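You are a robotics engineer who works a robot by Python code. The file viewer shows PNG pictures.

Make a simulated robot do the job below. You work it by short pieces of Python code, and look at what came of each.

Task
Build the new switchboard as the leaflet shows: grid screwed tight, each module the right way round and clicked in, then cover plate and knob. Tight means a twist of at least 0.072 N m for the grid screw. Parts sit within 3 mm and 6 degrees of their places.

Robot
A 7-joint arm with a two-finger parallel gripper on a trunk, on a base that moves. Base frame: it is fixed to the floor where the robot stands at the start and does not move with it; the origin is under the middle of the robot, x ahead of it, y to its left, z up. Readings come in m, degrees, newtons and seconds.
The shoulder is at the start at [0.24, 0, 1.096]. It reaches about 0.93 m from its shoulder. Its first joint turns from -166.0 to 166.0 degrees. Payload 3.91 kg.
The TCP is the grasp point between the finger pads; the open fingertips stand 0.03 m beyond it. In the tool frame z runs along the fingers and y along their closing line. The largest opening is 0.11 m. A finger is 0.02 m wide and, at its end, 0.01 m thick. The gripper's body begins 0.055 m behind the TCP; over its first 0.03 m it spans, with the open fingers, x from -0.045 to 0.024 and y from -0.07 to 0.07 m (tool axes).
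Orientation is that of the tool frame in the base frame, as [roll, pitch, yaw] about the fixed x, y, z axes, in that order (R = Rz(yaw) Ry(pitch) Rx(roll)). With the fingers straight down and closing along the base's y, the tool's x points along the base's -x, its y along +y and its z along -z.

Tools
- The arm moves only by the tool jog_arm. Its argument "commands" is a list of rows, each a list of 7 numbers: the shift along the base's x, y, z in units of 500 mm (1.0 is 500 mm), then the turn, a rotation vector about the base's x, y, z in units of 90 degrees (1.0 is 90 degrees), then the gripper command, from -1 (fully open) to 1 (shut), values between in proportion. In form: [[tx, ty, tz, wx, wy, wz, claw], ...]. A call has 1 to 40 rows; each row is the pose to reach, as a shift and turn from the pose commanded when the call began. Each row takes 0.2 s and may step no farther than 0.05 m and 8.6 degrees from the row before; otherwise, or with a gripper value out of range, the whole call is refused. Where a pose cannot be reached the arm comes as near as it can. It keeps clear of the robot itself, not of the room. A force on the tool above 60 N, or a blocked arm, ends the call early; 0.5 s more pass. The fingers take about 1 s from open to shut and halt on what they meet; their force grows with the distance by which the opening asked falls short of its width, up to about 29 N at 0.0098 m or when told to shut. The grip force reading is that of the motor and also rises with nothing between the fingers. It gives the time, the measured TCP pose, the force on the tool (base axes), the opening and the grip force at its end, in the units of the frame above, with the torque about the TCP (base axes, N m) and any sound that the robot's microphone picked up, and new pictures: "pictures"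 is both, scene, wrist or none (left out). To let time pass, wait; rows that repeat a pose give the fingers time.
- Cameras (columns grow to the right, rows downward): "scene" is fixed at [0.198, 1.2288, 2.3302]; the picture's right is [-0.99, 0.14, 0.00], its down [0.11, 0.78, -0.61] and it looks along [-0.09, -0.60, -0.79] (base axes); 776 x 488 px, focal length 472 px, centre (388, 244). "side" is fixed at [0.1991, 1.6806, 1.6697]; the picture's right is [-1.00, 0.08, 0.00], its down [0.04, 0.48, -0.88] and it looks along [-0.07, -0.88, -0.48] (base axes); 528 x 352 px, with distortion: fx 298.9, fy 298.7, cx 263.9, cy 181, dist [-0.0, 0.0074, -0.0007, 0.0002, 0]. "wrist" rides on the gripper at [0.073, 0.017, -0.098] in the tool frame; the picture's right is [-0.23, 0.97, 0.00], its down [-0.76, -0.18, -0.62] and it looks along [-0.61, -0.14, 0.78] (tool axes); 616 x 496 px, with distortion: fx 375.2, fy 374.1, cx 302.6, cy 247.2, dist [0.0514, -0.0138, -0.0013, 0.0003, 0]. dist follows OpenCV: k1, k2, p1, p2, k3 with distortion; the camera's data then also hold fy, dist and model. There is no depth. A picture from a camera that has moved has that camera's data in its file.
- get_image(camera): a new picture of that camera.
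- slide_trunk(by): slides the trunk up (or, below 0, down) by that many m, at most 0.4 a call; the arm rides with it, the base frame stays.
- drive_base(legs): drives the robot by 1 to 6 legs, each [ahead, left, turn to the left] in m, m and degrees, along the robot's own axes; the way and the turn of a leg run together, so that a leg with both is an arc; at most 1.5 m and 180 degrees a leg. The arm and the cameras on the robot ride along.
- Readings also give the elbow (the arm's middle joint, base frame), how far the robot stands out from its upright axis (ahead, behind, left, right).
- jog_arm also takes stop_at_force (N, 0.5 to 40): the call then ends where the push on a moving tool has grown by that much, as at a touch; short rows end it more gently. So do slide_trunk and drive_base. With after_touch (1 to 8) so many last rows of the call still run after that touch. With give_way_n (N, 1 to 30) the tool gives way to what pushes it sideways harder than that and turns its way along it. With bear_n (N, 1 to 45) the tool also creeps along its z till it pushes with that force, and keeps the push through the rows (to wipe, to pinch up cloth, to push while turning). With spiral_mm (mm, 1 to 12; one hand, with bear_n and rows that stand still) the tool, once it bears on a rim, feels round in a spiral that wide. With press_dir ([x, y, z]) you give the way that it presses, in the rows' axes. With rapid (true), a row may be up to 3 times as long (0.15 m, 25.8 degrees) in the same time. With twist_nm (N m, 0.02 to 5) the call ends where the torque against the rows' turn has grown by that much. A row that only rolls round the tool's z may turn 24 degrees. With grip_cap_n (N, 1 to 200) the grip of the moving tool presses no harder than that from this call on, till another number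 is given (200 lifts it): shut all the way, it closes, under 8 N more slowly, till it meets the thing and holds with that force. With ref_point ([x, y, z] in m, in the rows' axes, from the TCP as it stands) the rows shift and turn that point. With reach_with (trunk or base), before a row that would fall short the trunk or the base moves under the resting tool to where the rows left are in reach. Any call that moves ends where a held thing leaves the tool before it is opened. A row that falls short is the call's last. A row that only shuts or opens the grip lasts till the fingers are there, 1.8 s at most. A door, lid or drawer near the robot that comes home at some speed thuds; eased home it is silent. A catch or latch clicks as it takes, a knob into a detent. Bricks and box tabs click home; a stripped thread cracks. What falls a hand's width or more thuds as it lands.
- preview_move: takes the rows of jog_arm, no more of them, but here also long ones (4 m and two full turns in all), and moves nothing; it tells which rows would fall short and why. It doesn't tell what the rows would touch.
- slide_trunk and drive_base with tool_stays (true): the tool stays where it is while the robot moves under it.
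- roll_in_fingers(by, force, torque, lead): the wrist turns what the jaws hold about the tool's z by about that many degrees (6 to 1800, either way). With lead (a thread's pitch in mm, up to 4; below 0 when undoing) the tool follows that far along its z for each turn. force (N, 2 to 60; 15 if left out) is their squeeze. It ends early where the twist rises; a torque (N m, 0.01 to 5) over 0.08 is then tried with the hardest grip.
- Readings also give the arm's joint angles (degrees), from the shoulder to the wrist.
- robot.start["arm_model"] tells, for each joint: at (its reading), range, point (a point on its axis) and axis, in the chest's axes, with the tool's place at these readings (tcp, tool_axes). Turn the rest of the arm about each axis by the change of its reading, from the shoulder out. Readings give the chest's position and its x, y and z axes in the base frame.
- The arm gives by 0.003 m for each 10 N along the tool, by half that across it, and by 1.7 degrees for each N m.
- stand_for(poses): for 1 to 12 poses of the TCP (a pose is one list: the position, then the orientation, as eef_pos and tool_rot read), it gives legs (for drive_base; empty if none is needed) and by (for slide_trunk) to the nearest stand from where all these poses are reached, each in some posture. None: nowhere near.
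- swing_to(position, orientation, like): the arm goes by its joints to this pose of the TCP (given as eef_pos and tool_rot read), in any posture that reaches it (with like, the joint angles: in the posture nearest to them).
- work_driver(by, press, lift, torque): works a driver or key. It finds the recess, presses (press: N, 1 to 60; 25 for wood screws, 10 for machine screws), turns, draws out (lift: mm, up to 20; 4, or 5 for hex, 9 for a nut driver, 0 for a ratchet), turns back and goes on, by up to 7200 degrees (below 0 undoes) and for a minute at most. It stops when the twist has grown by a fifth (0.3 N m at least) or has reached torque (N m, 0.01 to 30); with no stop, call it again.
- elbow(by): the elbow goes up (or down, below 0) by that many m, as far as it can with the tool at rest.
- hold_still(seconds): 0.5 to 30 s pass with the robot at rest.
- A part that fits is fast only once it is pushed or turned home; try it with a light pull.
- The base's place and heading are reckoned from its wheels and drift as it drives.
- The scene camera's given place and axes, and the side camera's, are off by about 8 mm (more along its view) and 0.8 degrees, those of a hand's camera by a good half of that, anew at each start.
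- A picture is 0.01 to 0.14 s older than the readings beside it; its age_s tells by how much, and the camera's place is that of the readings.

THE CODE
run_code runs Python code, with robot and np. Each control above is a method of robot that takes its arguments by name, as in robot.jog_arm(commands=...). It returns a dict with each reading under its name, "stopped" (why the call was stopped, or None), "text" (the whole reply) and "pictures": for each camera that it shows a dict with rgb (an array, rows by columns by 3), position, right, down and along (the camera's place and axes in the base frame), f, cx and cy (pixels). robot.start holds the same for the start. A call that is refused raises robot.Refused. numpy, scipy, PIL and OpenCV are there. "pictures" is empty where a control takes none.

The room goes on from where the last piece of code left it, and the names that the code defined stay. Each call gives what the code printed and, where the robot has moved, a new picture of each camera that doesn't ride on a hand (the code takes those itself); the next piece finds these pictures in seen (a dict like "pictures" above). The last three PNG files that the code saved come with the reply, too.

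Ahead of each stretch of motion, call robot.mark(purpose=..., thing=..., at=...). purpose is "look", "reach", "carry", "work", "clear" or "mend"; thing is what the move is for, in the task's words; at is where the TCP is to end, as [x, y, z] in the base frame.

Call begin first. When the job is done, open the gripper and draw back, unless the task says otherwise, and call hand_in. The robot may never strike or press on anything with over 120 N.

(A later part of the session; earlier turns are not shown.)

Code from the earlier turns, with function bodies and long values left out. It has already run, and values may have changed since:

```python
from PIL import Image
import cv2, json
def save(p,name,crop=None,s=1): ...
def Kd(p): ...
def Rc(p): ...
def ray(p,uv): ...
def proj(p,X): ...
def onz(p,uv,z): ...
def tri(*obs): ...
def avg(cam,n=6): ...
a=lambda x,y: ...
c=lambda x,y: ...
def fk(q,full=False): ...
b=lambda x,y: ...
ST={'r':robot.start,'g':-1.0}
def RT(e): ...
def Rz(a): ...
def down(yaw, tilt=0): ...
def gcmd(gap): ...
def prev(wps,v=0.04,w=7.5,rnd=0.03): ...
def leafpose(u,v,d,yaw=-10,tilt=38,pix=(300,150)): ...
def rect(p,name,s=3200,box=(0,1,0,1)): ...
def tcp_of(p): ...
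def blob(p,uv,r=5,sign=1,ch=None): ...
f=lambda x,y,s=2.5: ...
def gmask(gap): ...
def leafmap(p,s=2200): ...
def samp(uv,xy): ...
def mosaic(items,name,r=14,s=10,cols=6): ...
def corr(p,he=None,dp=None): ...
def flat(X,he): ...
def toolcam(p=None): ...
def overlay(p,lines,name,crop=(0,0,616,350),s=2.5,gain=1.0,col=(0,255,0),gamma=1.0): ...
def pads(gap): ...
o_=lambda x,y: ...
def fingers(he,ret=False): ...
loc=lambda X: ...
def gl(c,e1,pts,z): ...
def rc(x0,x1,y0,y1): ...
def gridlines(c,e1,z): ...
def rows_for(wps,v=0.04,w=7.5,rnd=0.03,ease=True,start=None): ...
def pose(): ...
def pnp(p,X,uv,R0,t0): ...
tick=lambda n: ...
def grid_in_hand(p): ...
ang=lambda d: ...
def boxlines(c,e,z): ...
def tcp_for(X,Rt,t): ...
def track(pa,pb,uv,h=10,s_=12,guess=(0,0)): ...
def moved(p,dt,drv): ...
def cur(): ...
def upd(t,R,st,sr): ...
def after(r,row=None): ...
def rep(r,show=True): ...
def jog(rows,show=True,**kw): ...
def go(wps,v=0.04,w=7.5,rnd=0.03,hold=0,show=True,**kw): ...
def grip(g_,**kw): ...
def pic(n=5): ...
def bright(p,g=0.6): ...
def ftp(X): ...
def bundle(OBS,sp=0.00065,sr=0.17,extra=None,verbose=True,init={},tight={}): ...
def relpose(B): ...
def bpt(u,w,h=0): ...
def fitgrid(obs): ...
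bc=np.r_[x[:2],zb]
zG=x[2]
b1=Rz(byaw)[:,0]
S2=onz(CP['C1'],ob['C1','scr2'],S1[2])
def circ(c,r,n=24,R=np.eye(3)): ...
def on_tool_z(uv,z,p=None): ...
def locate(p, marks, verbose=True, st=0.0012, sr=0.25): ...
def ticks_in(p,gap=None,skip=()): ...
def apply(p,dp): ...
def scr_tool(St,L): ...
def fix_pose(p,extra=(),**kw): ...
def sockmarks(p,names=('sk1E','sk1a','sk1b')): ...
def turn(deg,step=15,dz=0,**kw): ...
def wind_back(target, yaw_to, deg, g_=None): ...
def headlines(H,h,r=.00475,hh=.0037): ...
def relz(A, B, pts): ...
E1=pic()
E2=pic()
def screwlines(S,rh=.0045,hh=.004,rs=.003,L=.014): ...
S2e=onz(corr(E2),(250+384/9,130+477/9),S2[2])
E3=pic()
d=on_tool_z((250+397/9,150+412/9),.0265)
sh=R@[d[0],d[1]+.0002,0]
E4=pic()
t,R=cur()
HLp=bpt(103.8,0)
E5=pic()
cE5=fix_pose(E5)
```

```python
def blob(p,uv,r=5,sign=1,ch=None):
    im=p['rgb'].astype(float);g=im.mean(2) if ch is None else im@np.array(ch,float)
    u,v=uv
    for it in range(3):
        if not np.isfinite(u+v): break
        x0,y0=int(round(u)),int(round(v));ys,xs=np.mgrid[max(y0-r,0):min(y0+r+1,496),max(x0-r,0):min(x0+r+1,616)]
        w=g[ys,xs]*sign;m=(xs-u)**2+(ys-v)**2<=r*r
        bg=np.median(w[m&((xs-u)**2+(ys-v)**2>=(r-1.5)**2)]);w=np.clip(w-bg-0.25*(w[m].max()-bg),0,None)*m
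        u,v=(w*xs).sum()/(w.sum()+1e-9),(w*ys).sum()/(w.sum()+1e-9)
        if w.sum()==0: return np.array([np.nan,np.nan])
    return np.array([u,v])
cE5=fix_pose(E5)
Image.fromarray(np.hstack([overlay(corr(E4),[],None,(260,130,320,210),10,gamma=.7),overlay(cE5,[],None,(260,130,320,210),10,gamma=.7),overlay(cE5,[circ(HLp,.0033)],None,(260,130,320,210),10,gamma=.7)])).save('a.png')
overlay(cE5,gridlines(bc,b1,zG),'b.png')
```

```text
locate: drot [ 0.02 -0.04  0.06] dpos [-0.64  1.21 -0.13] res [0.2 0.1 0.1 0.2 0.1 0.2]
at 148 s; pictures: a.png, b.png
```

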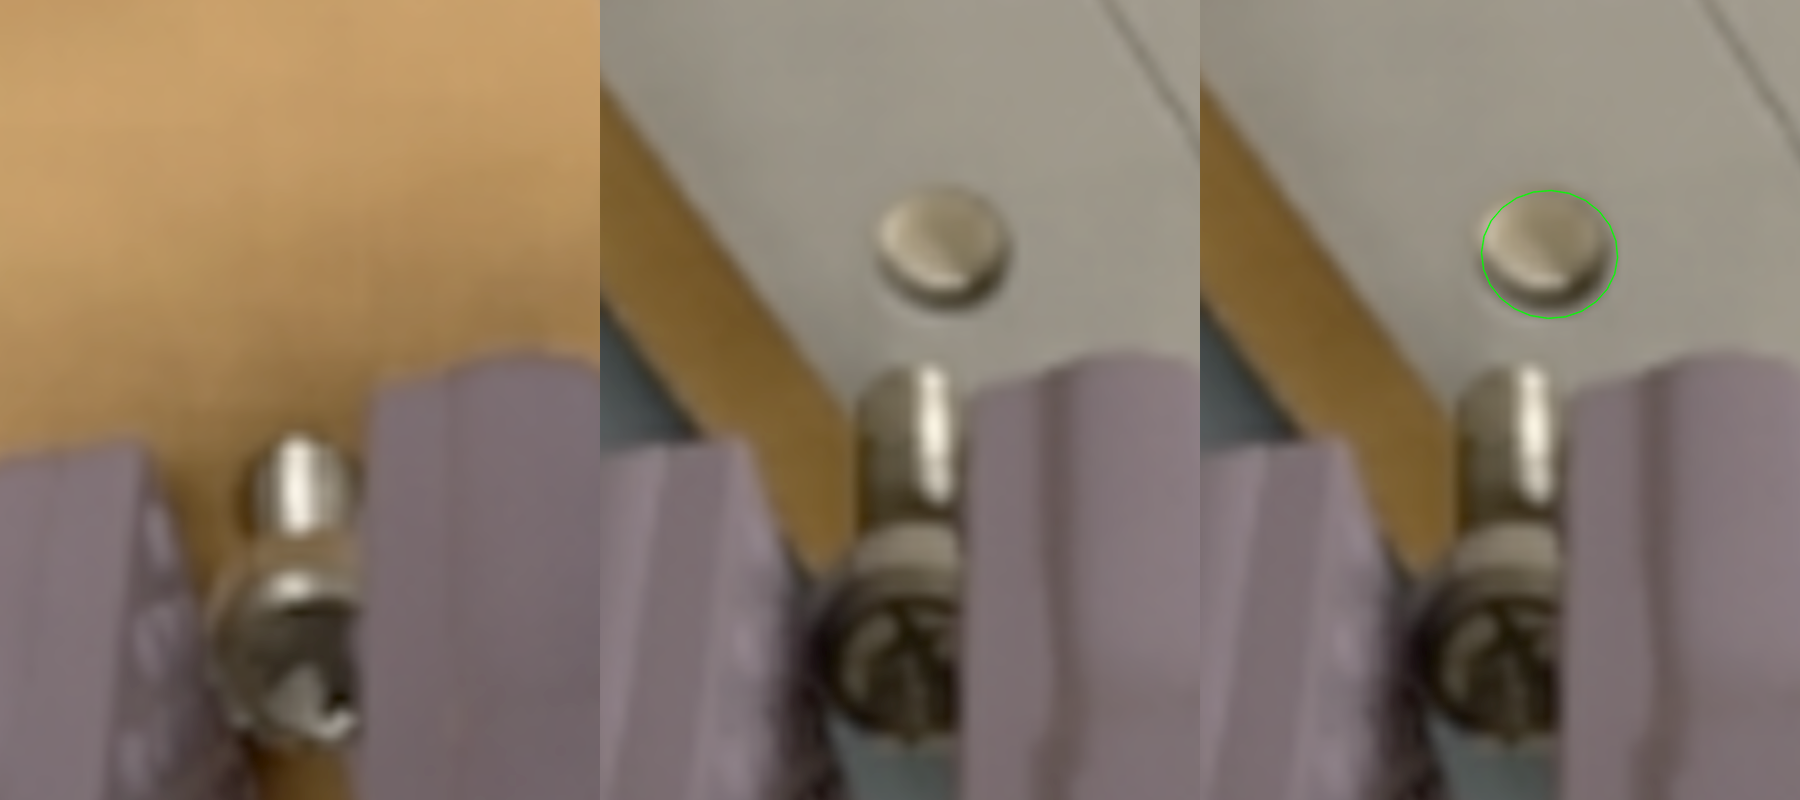

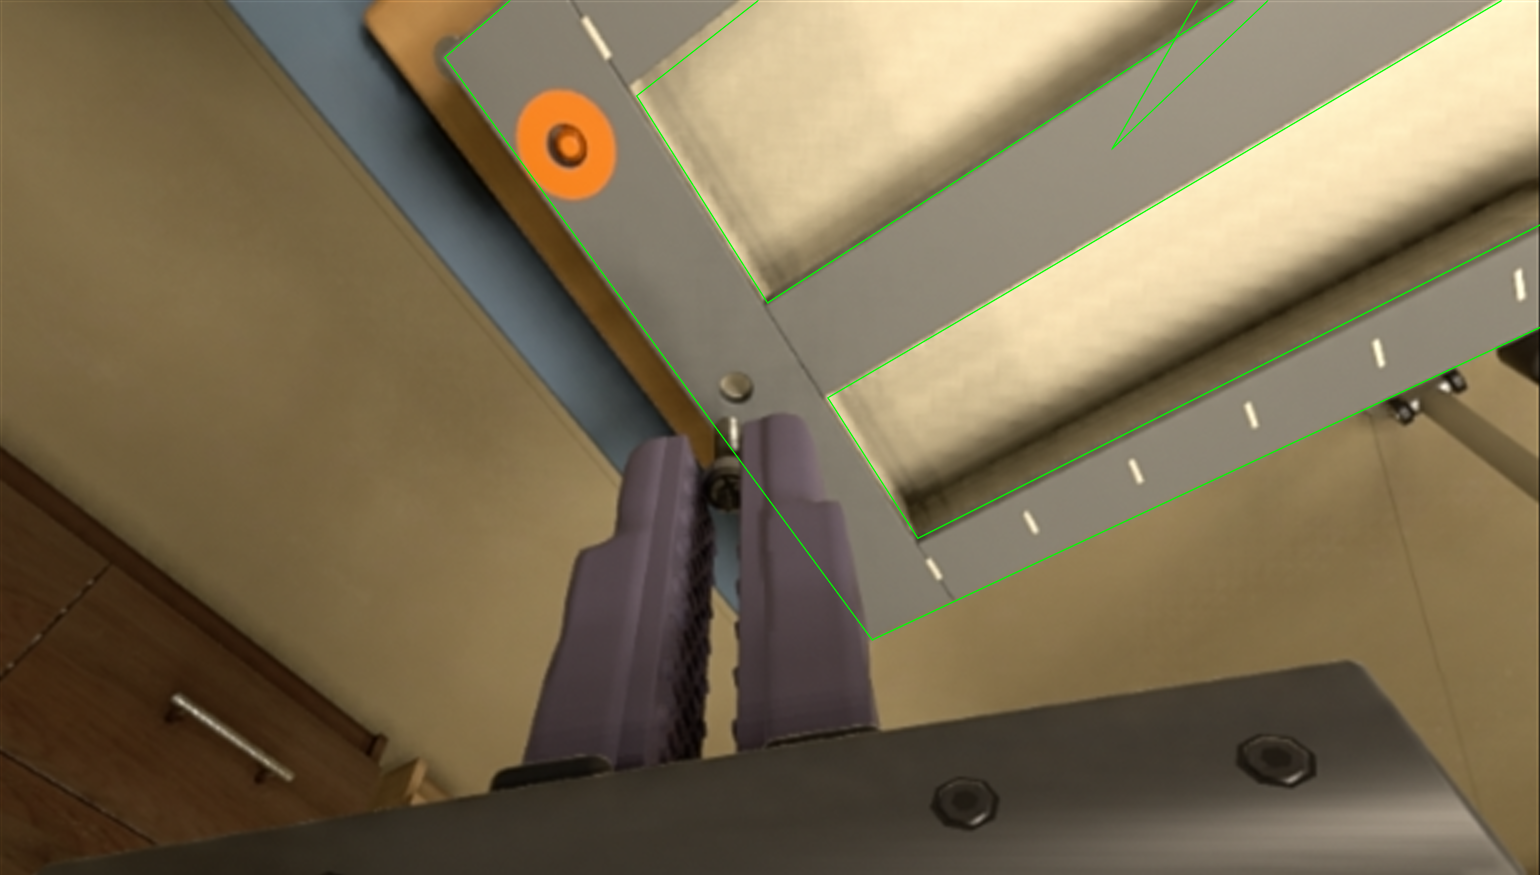

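```python
HLp=onz(cE5,(260+345/10,130+248/10),zG)
tipT=on_tool_z((291.0,170.5),.0485);print(tipT*1e3,on_tool_z((290.2,167.4),.0485)*1e3)
Rs=down(150);p1=HLp-Rs@tipT
go([(p1+[0,0,.003],Rs)],v=0.008,rnd=0.004)
E6=pic();cE6=fix_pose(E6);t,R=cur();e=(t+R@tipT-HLp)*1e3;print('tip-hole',e)
if np.linalg.norm(e[:2])<1.6:
    robot.mark(purpose='work',thing='second grid screw',at=(p1-[0,0,.016]).tolist())
    r=go([(p1+[0,0,.001],Rs),(p1-[0,0,.018],Rs)],v=0.003,rnd=0.0005,stop_at_force=4)
    E7=pic();cE7=fix_pose(E7);t,R=cur();print('tip-hole',(t+R@tipT-HLp)*1e3)
    Image.fromarray(np.hstack([overlay(cE6,[circ(HLp,.0033)],None,(260,130,320,210),12,gamma=.8),overlay(cE7,[circ(HLp,.0033)],None,(260,130,320,210),12)])).save('a.png')
```

```text
[ 0.8033 -0.4078 48.5   ] [ 2.3936 -0.3881 48.5   ]
t 149.0 est [0.7523 0.5346 0.906 ] yaw 150.21 lean [-0.1  -0.09] F [0.2, 0.3, -0.4] M [-0.03, 0.0, -0.02] gap 0.0079 gf 29.3 q [-91, 101, 99, 86, 78, 82, 37] | stopped: None
locate: drot [ 0.08 -0.06  0.18] dpos [-0.29  0.25 -0.36] res [0.1 0.1 0.1 0.1 0.1 0.2]
tip-hole [ 0.3777 -0.0262  2.3221]
t 151.3 est [0.7522 0.5342 0.8893] yaw 149.80 lean [-0.2  -0.12] F [-0.6, 0.1, 1.0] M [0.03, -0.01, -0.03] gap 0.0079 gf 29.2 q [-91, 100, 100, 86, 80, 81, 37] | stopped: stopped in row 8: the force on the tool changed by as much as was asked; the commanded pose now lies on the row's line, as far along as the tool got
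   > stopped in row 8: the force on the tool changed by as much as was asked; the commanded pose now lies on the row's line, as far along as the tool got
locate: drot [ 0.1  -0.09  0.07] dpos [ 0.02  0.59 -0.64] res [0.2 0.1 0.1 0.2 0.1 0.2]
tip-hole [  0.5531  -0.0365 -14.6335]
at 151 s; pictures: scene, side, a.png
```

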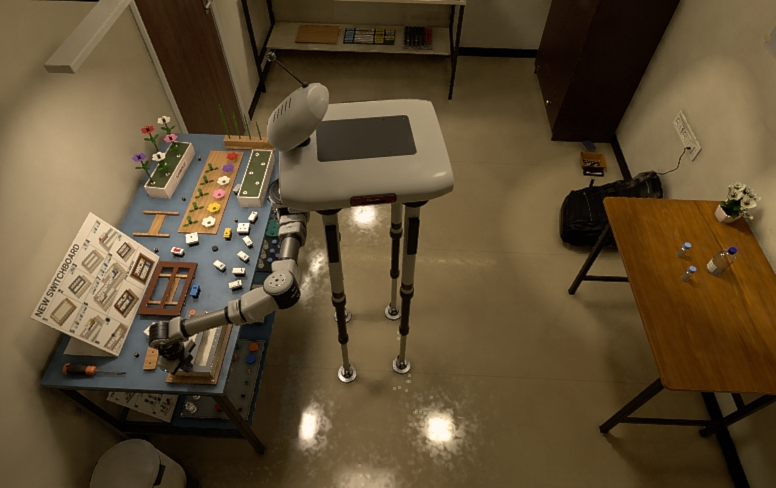

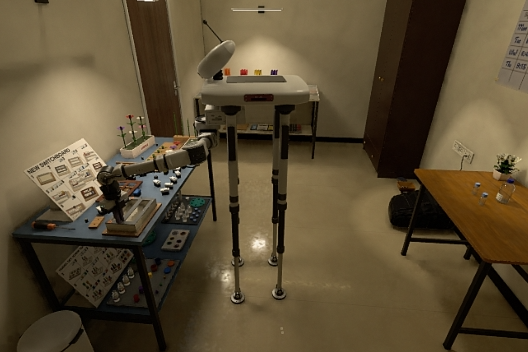

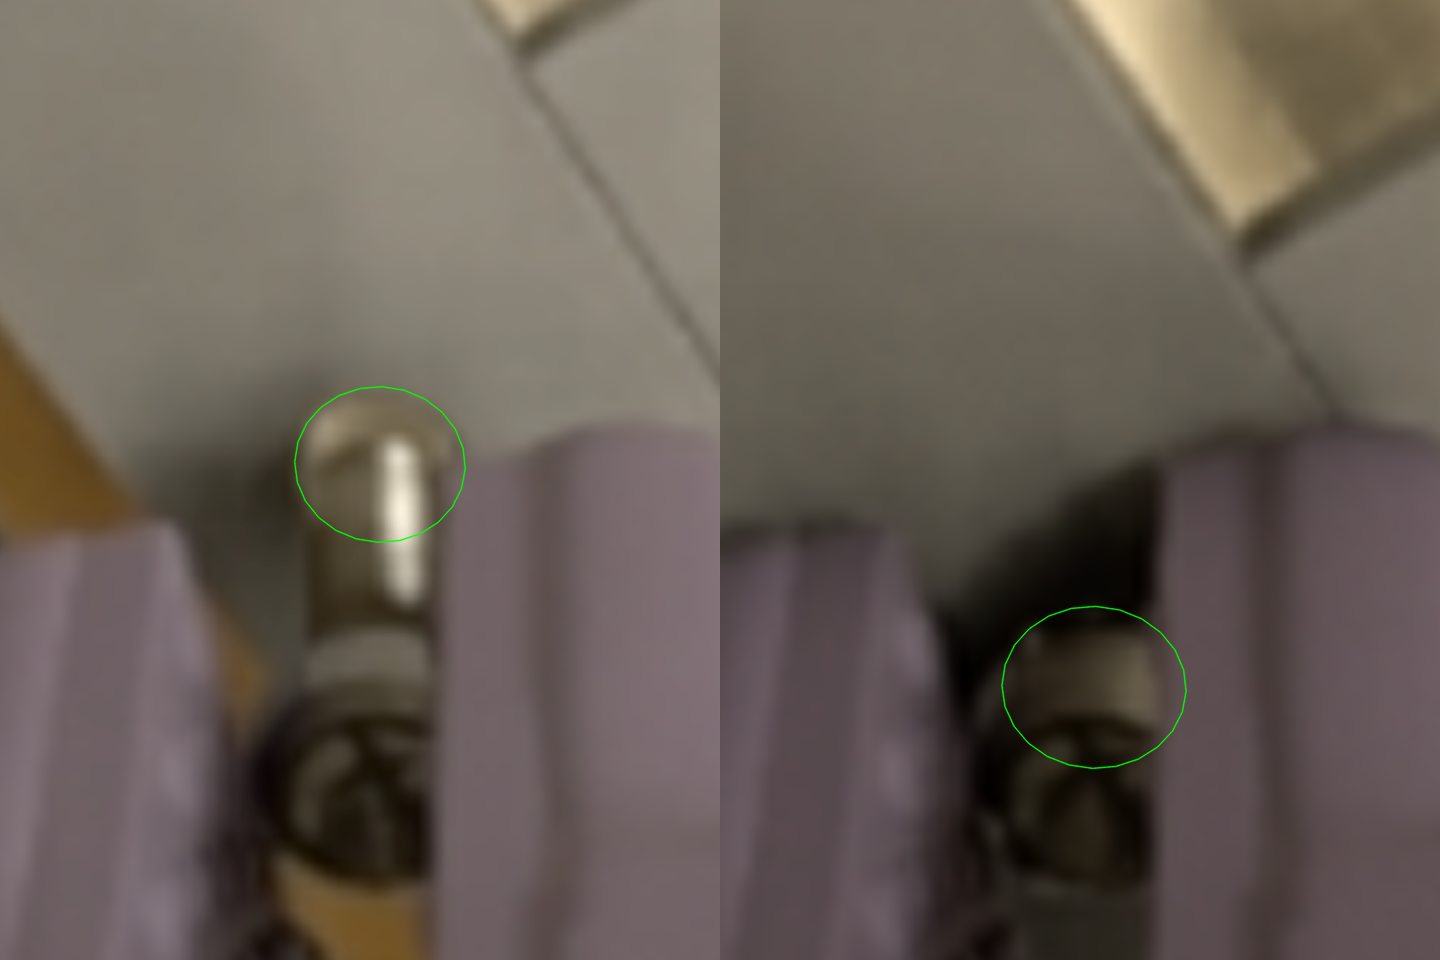

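```python
r=turn(-125,15,bear_n=3,twist_nm=0.10,grip_cap_n=20)
TOT=125
def yaw_now():
    x=-cur()[1][:,0];return np.degrees(np.arctan2(x[1],x[0]))%360
def back(H,h,yaw_to=345):
    g_=gcmd(0.017);y0=yaw_now();deg=(yaw_to-y0)%360
    rows=[[0,0,0,0,0,0,g_]]+wind_back(H+[0,0,h],yaw_to,deg,g_)
    jog(rows,show=False)
    P=pic();cP=fix_pose(P);t,R=cur();print('tcp-hole',((t-H)*1e3).round(2),'q7',ST['r']['joint angles'][6],'F',ST['r']['force'])
    return P,cP
def headshot(P,cP,H,h): return overlay(cP,headlines(H,h),None,(265,165,315,225),9,gamma=.8),overlay(cP,[],None,(265,165,315,225),9,gamma=.8)
P,cP=back(HLp,.0328)
Image.fromarray(np.hstack(headshot(P,cP,HLp,.0066))).save('a.png')
```

```text
t 153.6 est [0.7514 0.5335 0.8889] yaw 24.91 lean [0.37 0.25] F [0.1, -0.2, 2.6] M [0.02, 0.01, -0.01] gap 0.0081 gf 18.0 q [-92, 96, 96, 86, 84, 84, 161] | stopped: None
locate: drot [ 0.03 -0.02 -0.01] dpos [-0.2   0.78 -0.43] res [0.1 0.2 0.  0.1]
tcp-hole [-0.04  1.18 31.09] q7 -154.3 F [-1.8, 0.0, 2.7]
at 158 s; pictures: scene, side, a.png
```

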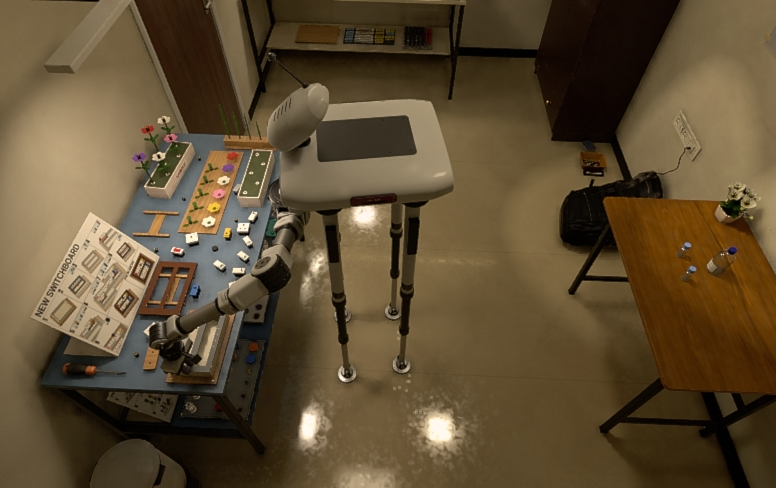

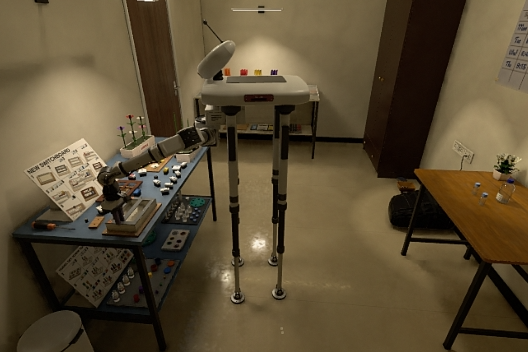

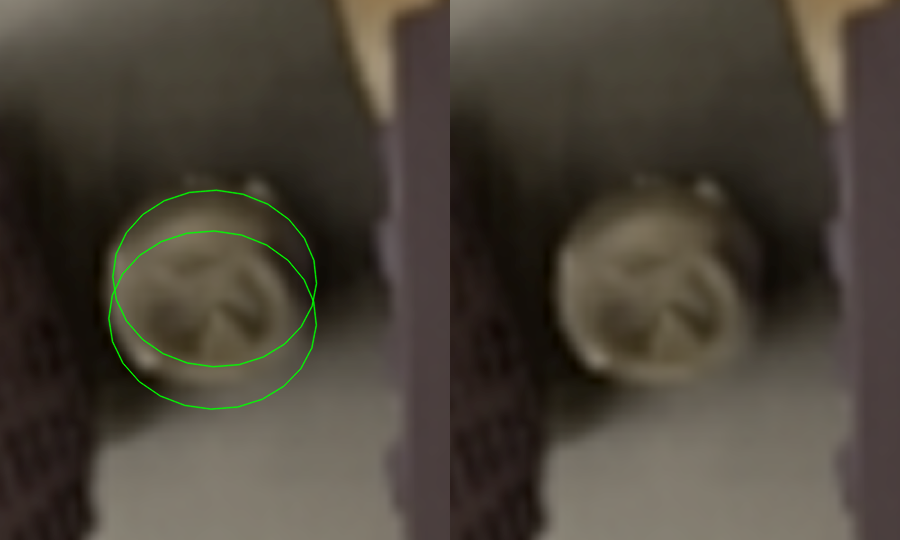

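```python
def regrip(H,h):
    t,R=cur();sh=H+[0,0,h]-t
    if np.linalg.norm(sh)>0.0007: jog([[*(sh/.5),0,0,0,ST['g']],[*(sh/.5),0,0,0,1]],show=False)
    else: jog([[0,0,0,0,0,0,1]],show=False)
    P=pic(3);fix_pose(P);print(' gripped at',((cur()[0]-H)*1e3).round(2),ST['r']['finger_gap'])
shots=[]
for k in range(2):
    regrip(HLp,.0329)
    r=turn(-316,20,dz=-0.0007,twist_nm=0.10);TOT+=316
    if r['stopped']: break
    P,cP=back(HLp,.0328);shots+=headshot(P,cP,HLp,.0066-0.0007*(k+1))
if shots: Image.fromarray(np.hstack(shots)).save('a.png')
```

```text
locate: drot [ 0.01 -0.02 -0.02] dpos [ 0.59  0.22 -0.14] res [0.1 0.  0.1 0.1]
 gripped at [ 0.89 -0.04 32.56] 0.0081
t 162.6 est [0.7537 0.5355 0.8868] yaw 28.88 lean [-0.45 -0.03] F [-2.3, 1.8, -0.5] M [0.01, 0.1, 0.03] gap 0.008 gf 21.0 q [-91, 96, 96, 85, 84, 85, 158] | stopped: None
locate: drot [ 0.02 -0.03  0.05] dpos [ 0.44  0.37 -0.29] res [0.  0.1 0.2 0.1]
tcp-hole [ 0.55 -1.62 33.13] q7 -155.1 F [-0.5, 0.3, -0.4]
locate: drot [ 0.03 -0.03  0.08] dpos [-0.05  0.67 -0.55] res [0.  0.1 0.1 0. ]
 gripped at [-0.33  0.3  32.29] 0.0085
t 171.6 est [0.7519 0.5347 0.8869] yaw 28.65 lean [ 0.33 -0.17] F [2.1, -1.3, -0.3] M [-0.04, -0.07, 0.01] gap 0.0084 gf 20.8 q [-92, 96, 96, 86, 84, 84, 158] | stopped: None
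locate: drot [ 0.05 -0.05  0.02] dpos [ 0.51  0.59 -0.66] res [0.  0.1 0.1 0.1]
tcp-hole [-0.44  0.53 31.64] q7 -155.3 F [0.6, 0.4, -0.7]
at 176 s; pictures: scene, side, a.png
```

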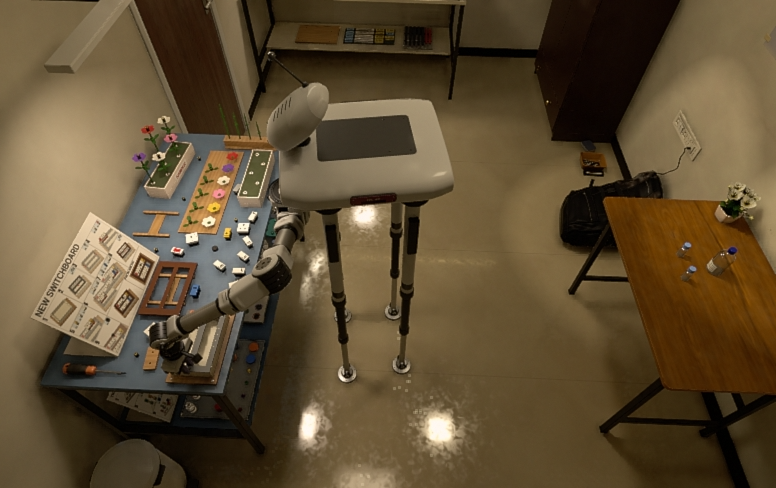

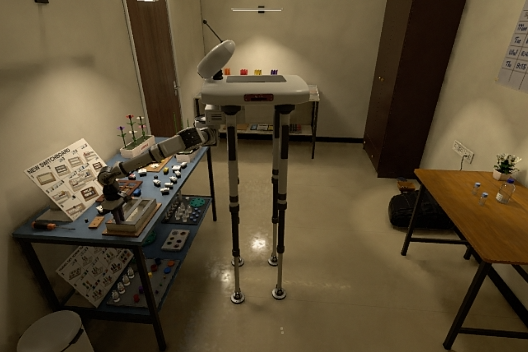

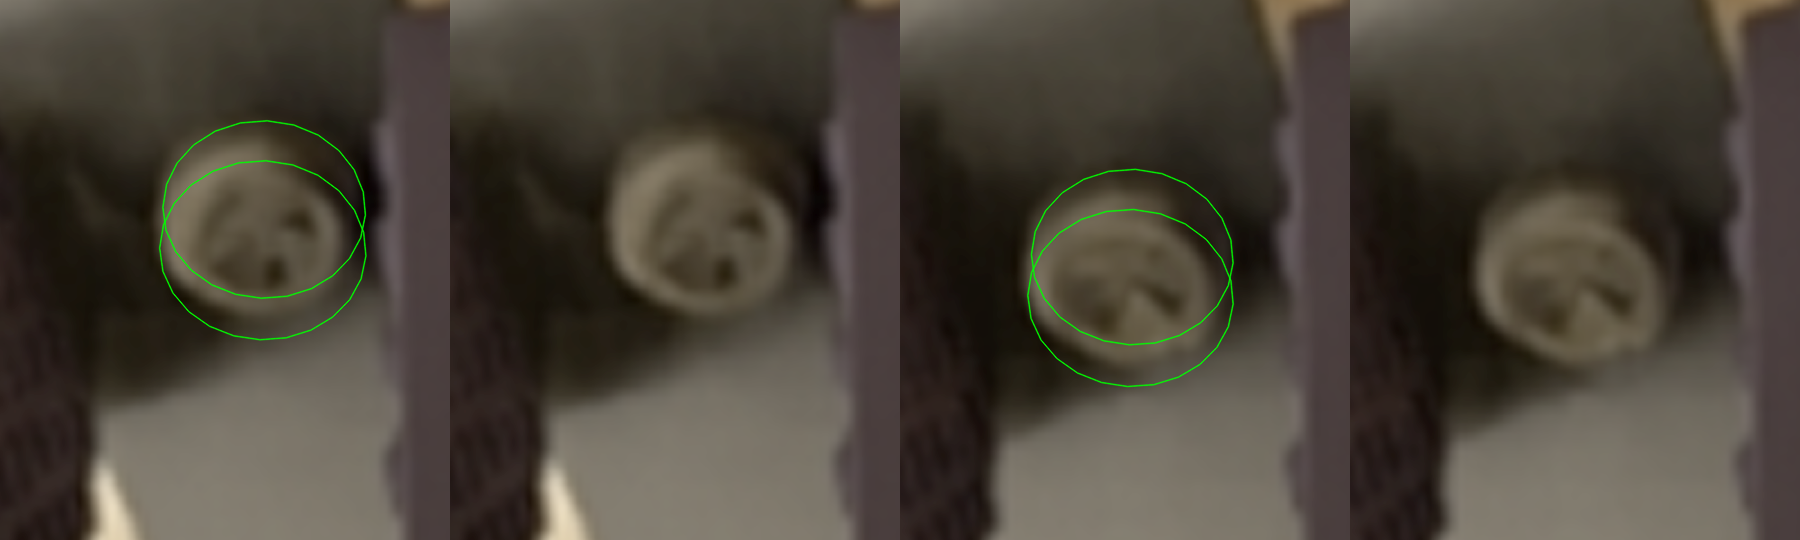

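```python
shots=[]
for k in range(3):
    t,R=cur();sh=HLp+[0,0,.0327]-t
    if np.linalg.norm(sh)>0.0007: jog([[*(sh/.5),0,0,0,ST['g']],[*(sh/.5),0,0,0,1]],show=False,grip_cap_n=200)
    else: jog([[0,0,0,0,0,0,1]],show=False,grip_cap_n=200)
    P=pic(3);fix_pose(P);print(' gripped at',((cur()[0]-HLp)*1e3).round(2),ST['r']['finger_gap'])
    y0=yaw_now();r=turn(-316,18 if k==0 else 12,dz=-0.0004,twist_nm=0.09);TOT+=(y0-yaw_now())%360
    if r['stopped']: break
    P,cP=back(HLp,.0327);shots+=headshot(P,cP,HLp,.0052-0.0007*(k+1))
print(TOT)
P=pic();cP=fix_pose(P);print(((cur()[0]-HLp)*1e3).round(2));shots+=headshot(P,cP,HLp,.0038)[1:]
Image.fromarray(np.hstack(shots)).save('a.png')
```

```text
locate: drot [-0.03  0.04 -0.05] dpos [-0.22  0.55  0.5 ] res [0.  0.1 0.2 0.1]
 gripped at [-0.37  0.15 33.63] 0.0073
t 180.7 est [0.752  0.5348 0.8878] yaw 28.88 lean [0.   0.14] F [1.1, 2.6, -0.6] M [0.01, -0.08, 0.02] gap 0.0073 gf 29.2 q [-92, 96, 96, 86, 84, 84, 157] | stopped: None
locate: drot [-0.03  0.03  0.04] dpos [-0.05  0.84  0.37] res [0.  0.1 0.1 0.1]
tcp-hole [-0.47 -0.27 31.88] q7 -155.8 F [0.3, 0.0, 0.8]
locate: drot [ 0.    0.01 -0.08] dpos [-0.21  0.25  0.08] res [0. 0. 0. 0.]
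 gripped at [-0.49  0.25 33.09] 0.0078
t 191.3 est [0.7515 0.5344 0.8876] yaw 29.41 lean [-0.31 -0.26] F [-5.1, -4.2, 0.1] M [-0.11, 0.16, 0.03] gap 0.0078 gf 29.0 q [-92, 96, 96, 86, 84, 85, 157] | stopped: None
locate: drot [0.09 0.07 0.07] dpos [-0.37  1.49 -0.7 ] res [0.1 0.1 0.1 0.1 0. ]
tcp-hole [ 0.78  1.29 32.75] q7 -154.3 F [0.3, 0.5, 0.0]
locate: drot [ 0.   -0.01  0.06] dpos [ 0.47  0.35 -0.03] res [0.1 0.1 0.  0. ]
 gripped at [ 0.54  0.03 32.73] 0.0075
t 204.9 est [0.7534 0.5342 0.8868] yaw 29.09 lean [0.16 0.15] F [0.2, -0.4, 0.1] M [0.04, 0.08, 0.0] gap 0.0076 gf 29.3 q [-92, 96, 96, 86, 84, 84, 157] | stopped: None
locate: drot [-0.01  0.02 -0.03] dpos [-0.02  0.29  0.3 ] res [0.  0.  0.1 0.1]
tcp-hole [-0.15  0.25 33.41] q7 -155.0 F [-0.9, 1.1, -0.2]
1705.9265583257975
locate: drot [ 0.01  0.   -0.  ] dpos [-0.    0.01  0.04] res [0.  0.  0.1 0.1]
[-0.15  0.27 33.46]
at 209 s; pictures: scene, side
```

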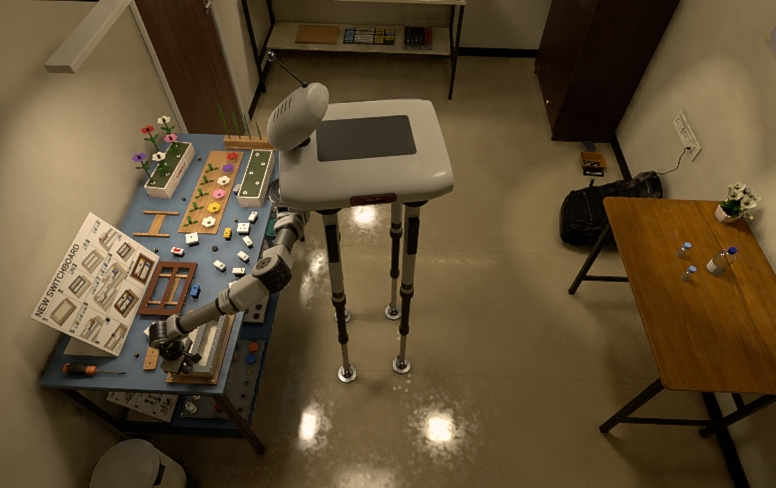

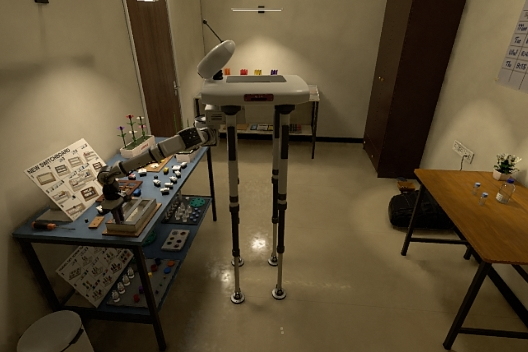

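```python
Image.fromarray(np.vstack([np.hstack(shots[0:6:2]),np.hstack(shots[1:6:2])])).save('d.png')
```

```text
at 209 s; pictures: d.png
```

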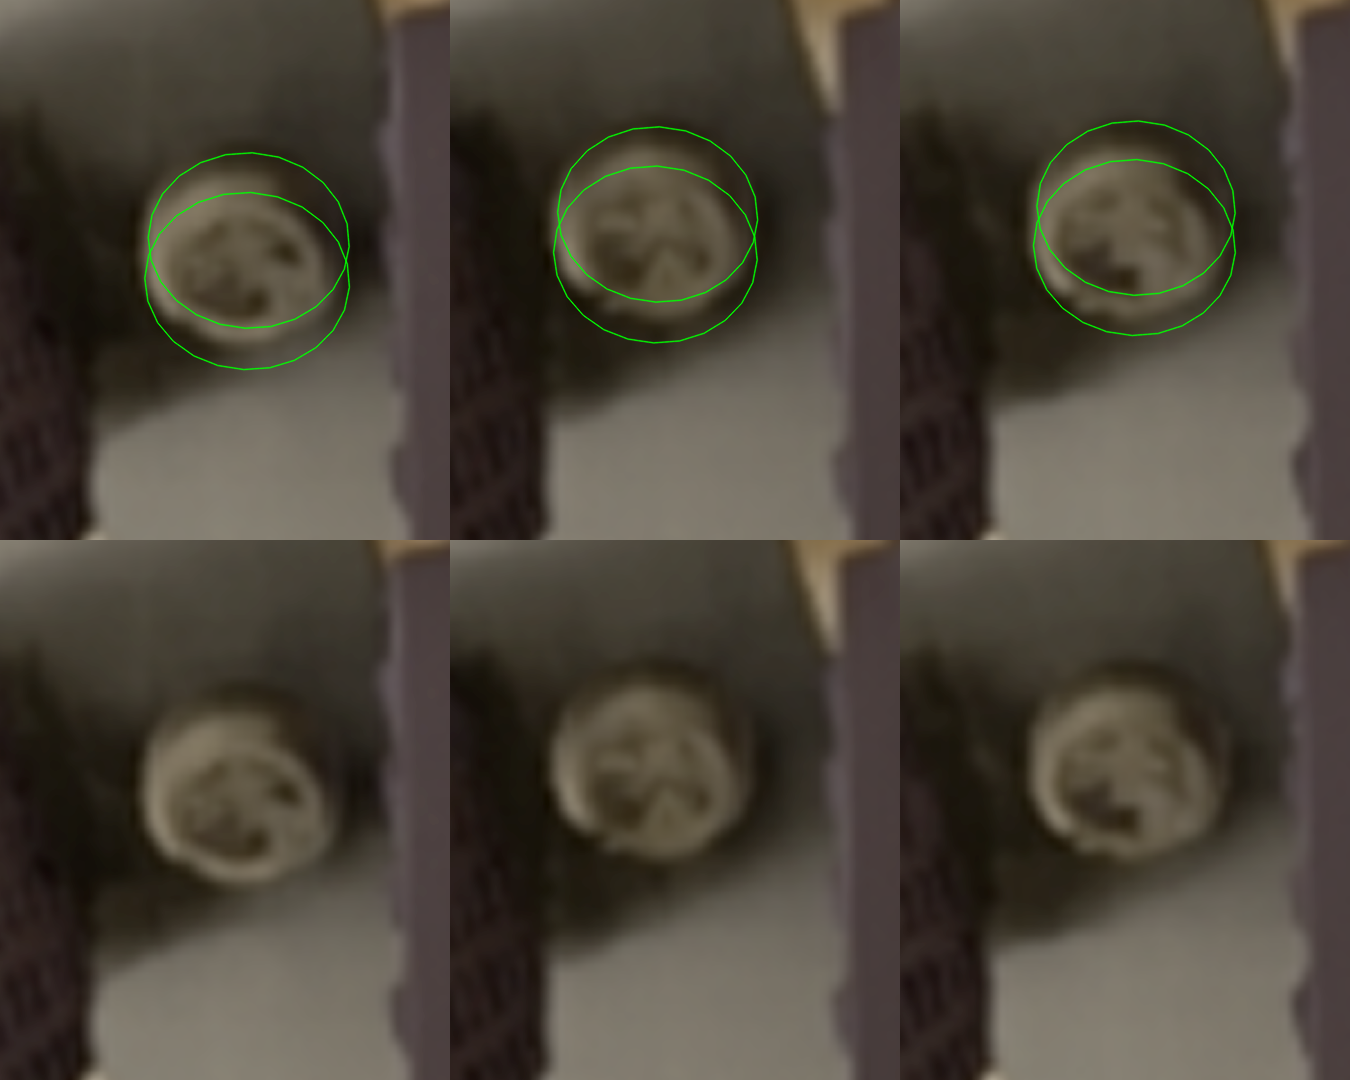

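```python
t,R=cur();sh=HLp+[-.0002,0,.0317]-t
jog([[*(sh/.5),0,0,0,ST['g']],[*(sh/.5),0,0,0,1]])
P=pic(4);fix_pose(P);print(' gripped at',((cur()[0]-HLp)*1e3).round(2),ST['r']['finger_gap'])
y0=yaw_now();r=turn(-120,4,twist_nm=0.10);print((y0-yaw_now())%360)
P=pic(4);fix_pose(P);print(' now at',((cur()[0]-HLp)*1e3).round(2))
```

```text
t 209.9 est [0.752  0.5349 0.8864] yaw -14.84 lean [-0.14  0.09] F [0.4, -1.3, -0.2] M [0.01, 0.04, 0.04] gap 0.0077 gf 28.8 q [-88, 111, 114, 86, 66, 69, -155] | stopped: None
locate: drot [ 0.02 -0.01  0.09] dpos [-0.49  0.14 -0.35] res [0.  0.1 0.2 0. ]
 gripped at [-0.94  0.3  31.26] 0.0077
t 220.7 est [0.7522 0.5345 0.8873] yaw -135.00 lean [0.31 0.02] F [0.9, 0.0, 1.9] M [-0.03, -0.02, 0.05] gap 0.0079 gf 29.1 q [-91, 103, 104, 86, 76, 77, -37] | stopped: None
120.26137717128489
locate: drot [0.08 0.02 0.18] dpos [-0.02  0.76 -0.76] res [0.2 0.  0.1 0.1 0.1]
 now at [-0.27  0.5  31.71]
at 221 s; pictures: scene, side
```

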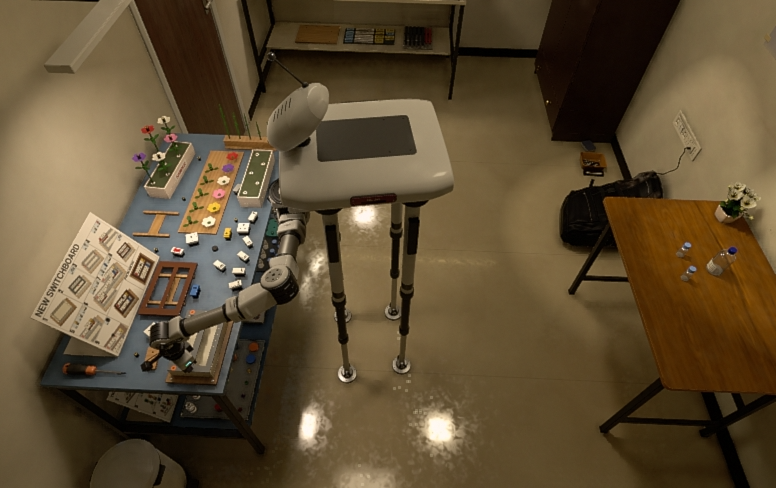

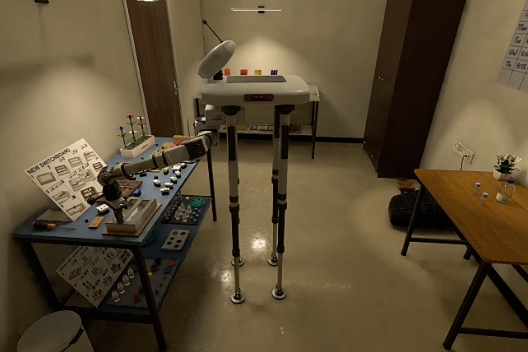

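```python
jog([[0,0,0,0,0,0,gcmd(0.017)]])
Pa=pic(6);cPa=fix_pose(Pa);print(((cur()[0]-HLp)*1e3).round(2))
def topview(cP,c,z,half=0.008,s=30000,gamma=.8):
    n=int(2*half*s);a_,b_=np.meshgrid(np.linspace(half,-half,n),np.linspace(half,-half,n))
    X=np.stack([c[0]+b_,c[1]+a_,np.full_like(a_,z)],-1);uv=proj(cP,X.reshape(-1,3)).reshape(n,n,2).astype(np.float32)
    im=cv2.remap(cP['rgb'],uv[...,0],uv[...,1],cv2.INTER_CUBIC).astype(float)
    lo,hi=np.percentile(im,[1,99.5]);return (255*np.clip((im-lo)/(hi-lo),0,1)**gamma).astype(np.uint8)
Image.fromarray(np.hstack([topview(cP,HLp,zG+.0035),topview(cPa,HLp,zG+.0035)])).save('a.png')
overlay(cPa,gridlines(bc,b1,zG),'b.png')
```

```text
t 221.4 est [0.7522 0.5353 0.8865] yaw -134.83 lean [0.28 0.1 ] F [-0.2, 0.3, 1.0] M [0.0, -0.04, 0.02] gap 0.0167 gf 0.0 q [-90, 103, 105, 86, 76, 77, -37] | stopped: None
   > mean force: [-0.3, -0.33, 1.36]
locate: drot [ 0.1   0.03 -0.13] dpos [-0.14  0.2  -0.89] res [0.1 0.1 0.1 0.1 0.1]
[-0.42  0.7  30.81]
at 221 s; pictures: scene, side, a.png, b.png
```

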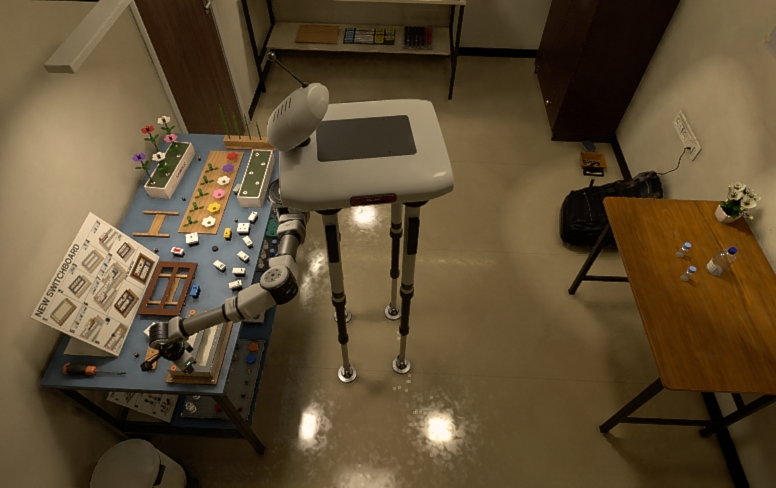

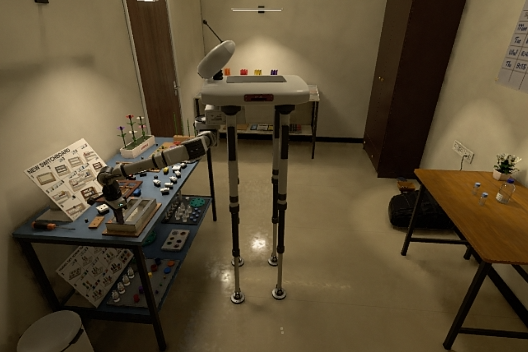

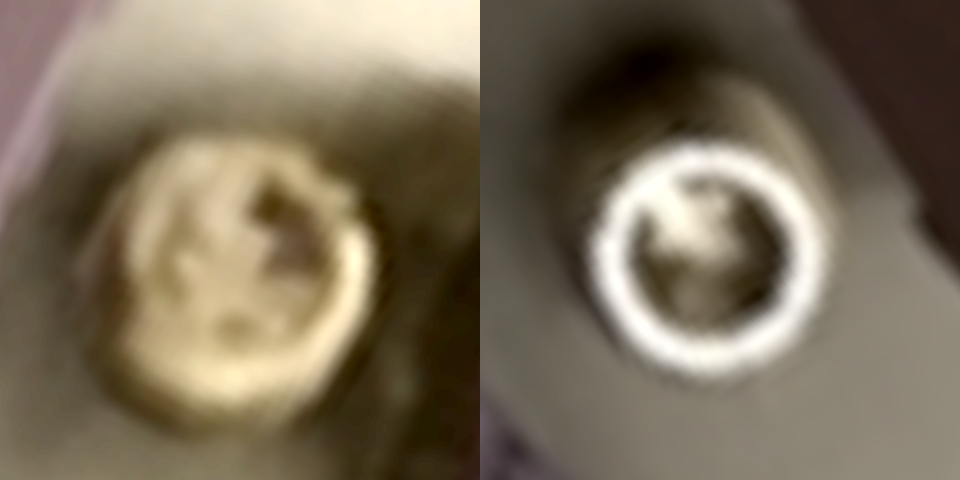

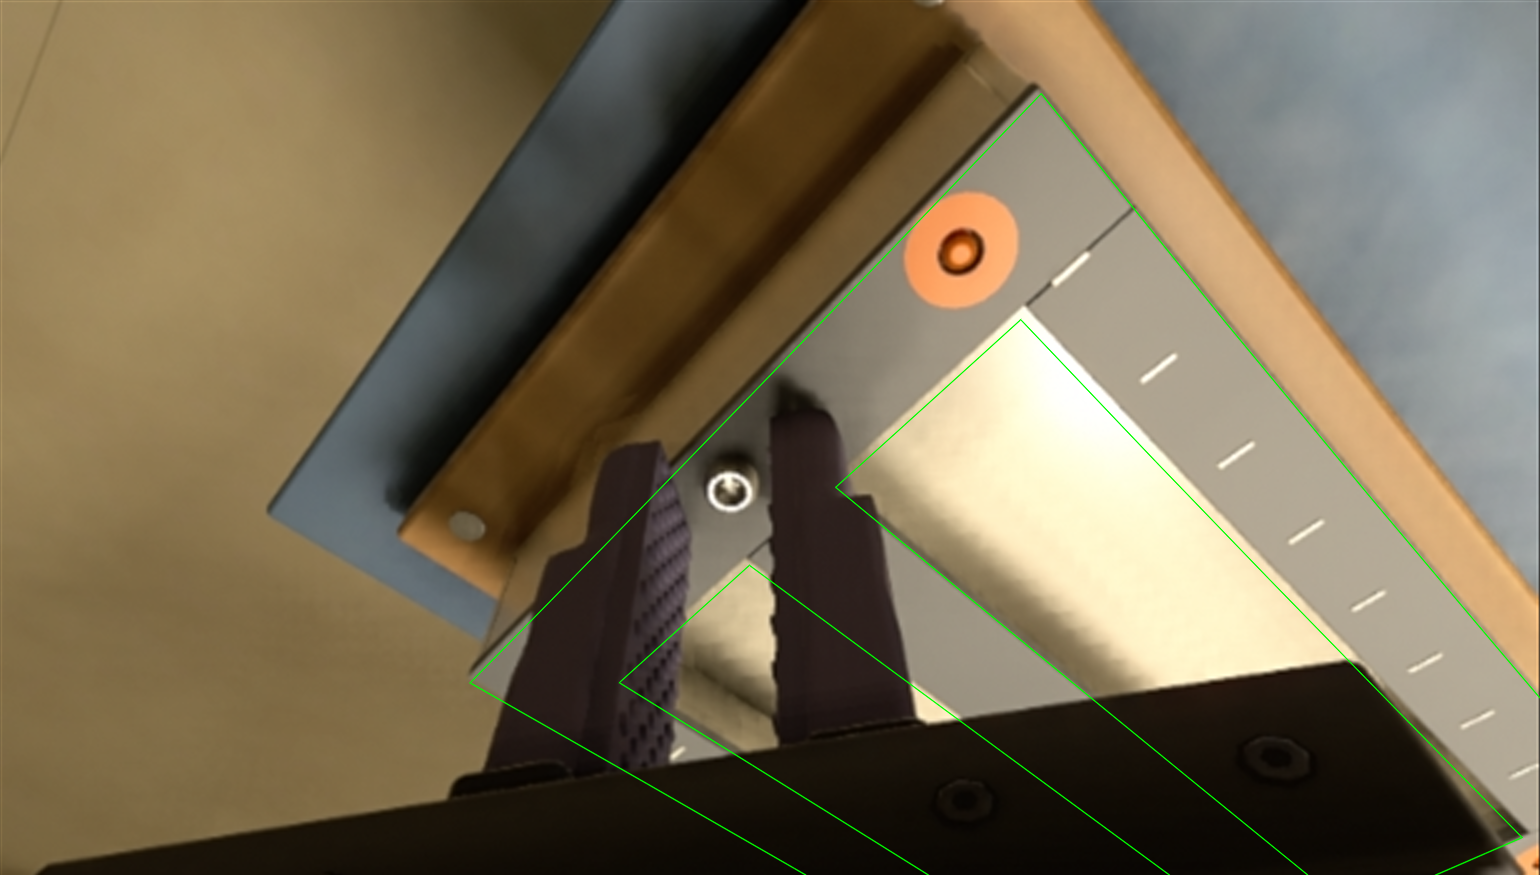

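```python
sh=np.array([.0002,-.0004,.0007])
jog([[*(sh/.5),0,0,0,ST['g']],[*(sh/.5),0,0,0,1],[*(sh/.5),0,0,0,1]])
P=pic(4);fix_pose(P);print(' gripped at',((cur()[0]-HLp)*1e3).round(2),ST['r']['finger_gap'])
y0=yaw_now();r=turn(-45,3,twist_nm=0.085);print((y0-yaw_now())%360)
P=pic(4);fix_pose(P);print(' now at',((cur()[0]-HLp)*1e3).round(2))
```

```text
t 222.3 est [0.7521 0.5347 0.8862] yaw -135.05 lean [-0.03  0.12] F [-1.0, 0.7, 0.5] M [0.02, 0.01, -0.02] gap 0.0079 gf 28.9 q [-90, 103, 105, 86, 76, 77, -37] | stopped: None
   > mean force: [-0.74, 0.92, -0.17]
locate: drot [0.08 0.02 0.04] dpos [-0.35  0.05 -0.55] res [0.1 0.2 0.  0.1 0.1]
 gripped at [-0.71 -0.06 30.82] 0.0079
t 228.1 est [0.7514 0.5346 0.8861] yaw -179.98 lean [-0.1   0.36] F [-1.8, 3.3, -0.2] M [0.08, 0.05, 0.06] gap 0.0079 gf 29.3 q [-91, 101, 102, 86, 78, 79, 7] | stopped: None
44.961522014840284
locate: drot [ 0.01 -0.    0.05] dpos [-0.1   0.35  0.04] res [0. 0.]
 now at [-1.14  0.17 31.35]
at 228 s; pictures: scene, side
```

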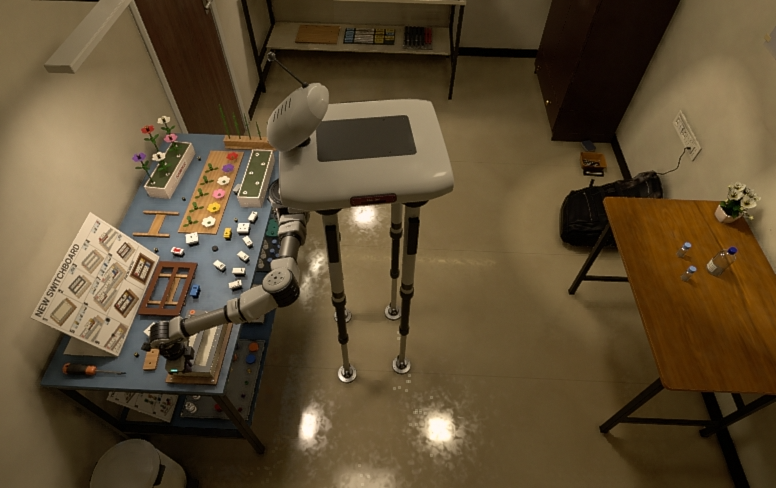

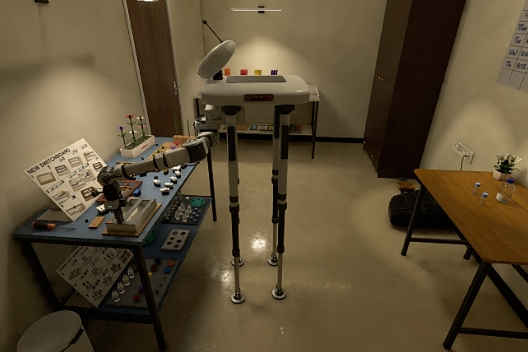

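```python
ta=tcp_of(Pa)[0]
rows=[[0,0,0,0,0,0,gcmd(0.017)]]+wind_back(HLp+[-.0004,.0004,.0315],225.2,45,gcmd(0.017))
jog(rows)
Pb=pic(6);cPb=fix_pose(Pb);print(((cur()[0]-HLp)*1e3).round(2))
Image.fromarray(np.vstack([np.hstack([topview(cPa,HLp,zG+.0035),topview(cPb,HLp,zG+.0035)]),np.hstack([overlay(cPa,[],None,(272,175,312,215),12),overlay(cPb,[],None,(272,175,312,215),12)])])).save('a.png')
```

```text
t 230.0 est [0.7536 0.534  0.8877] yaw -134.67 lean [ 0.45 -0.02] F [0.2, 0.1, -0.6] M [0.0, -0.01, -0.03] gap 0.0172 gf 0.1 q [-91, 103, 105, 86, 75, 76, -38] | stopped: None
locate: drot [ 0.02  0.02 -0.05] dpos [-0.79  0.17 -0.01] res [0.1 0.2 0.  0.1 0. ]
[ 0.37 -0.6  32.86]
at 230 s; pictures: scene, side, a.png
```

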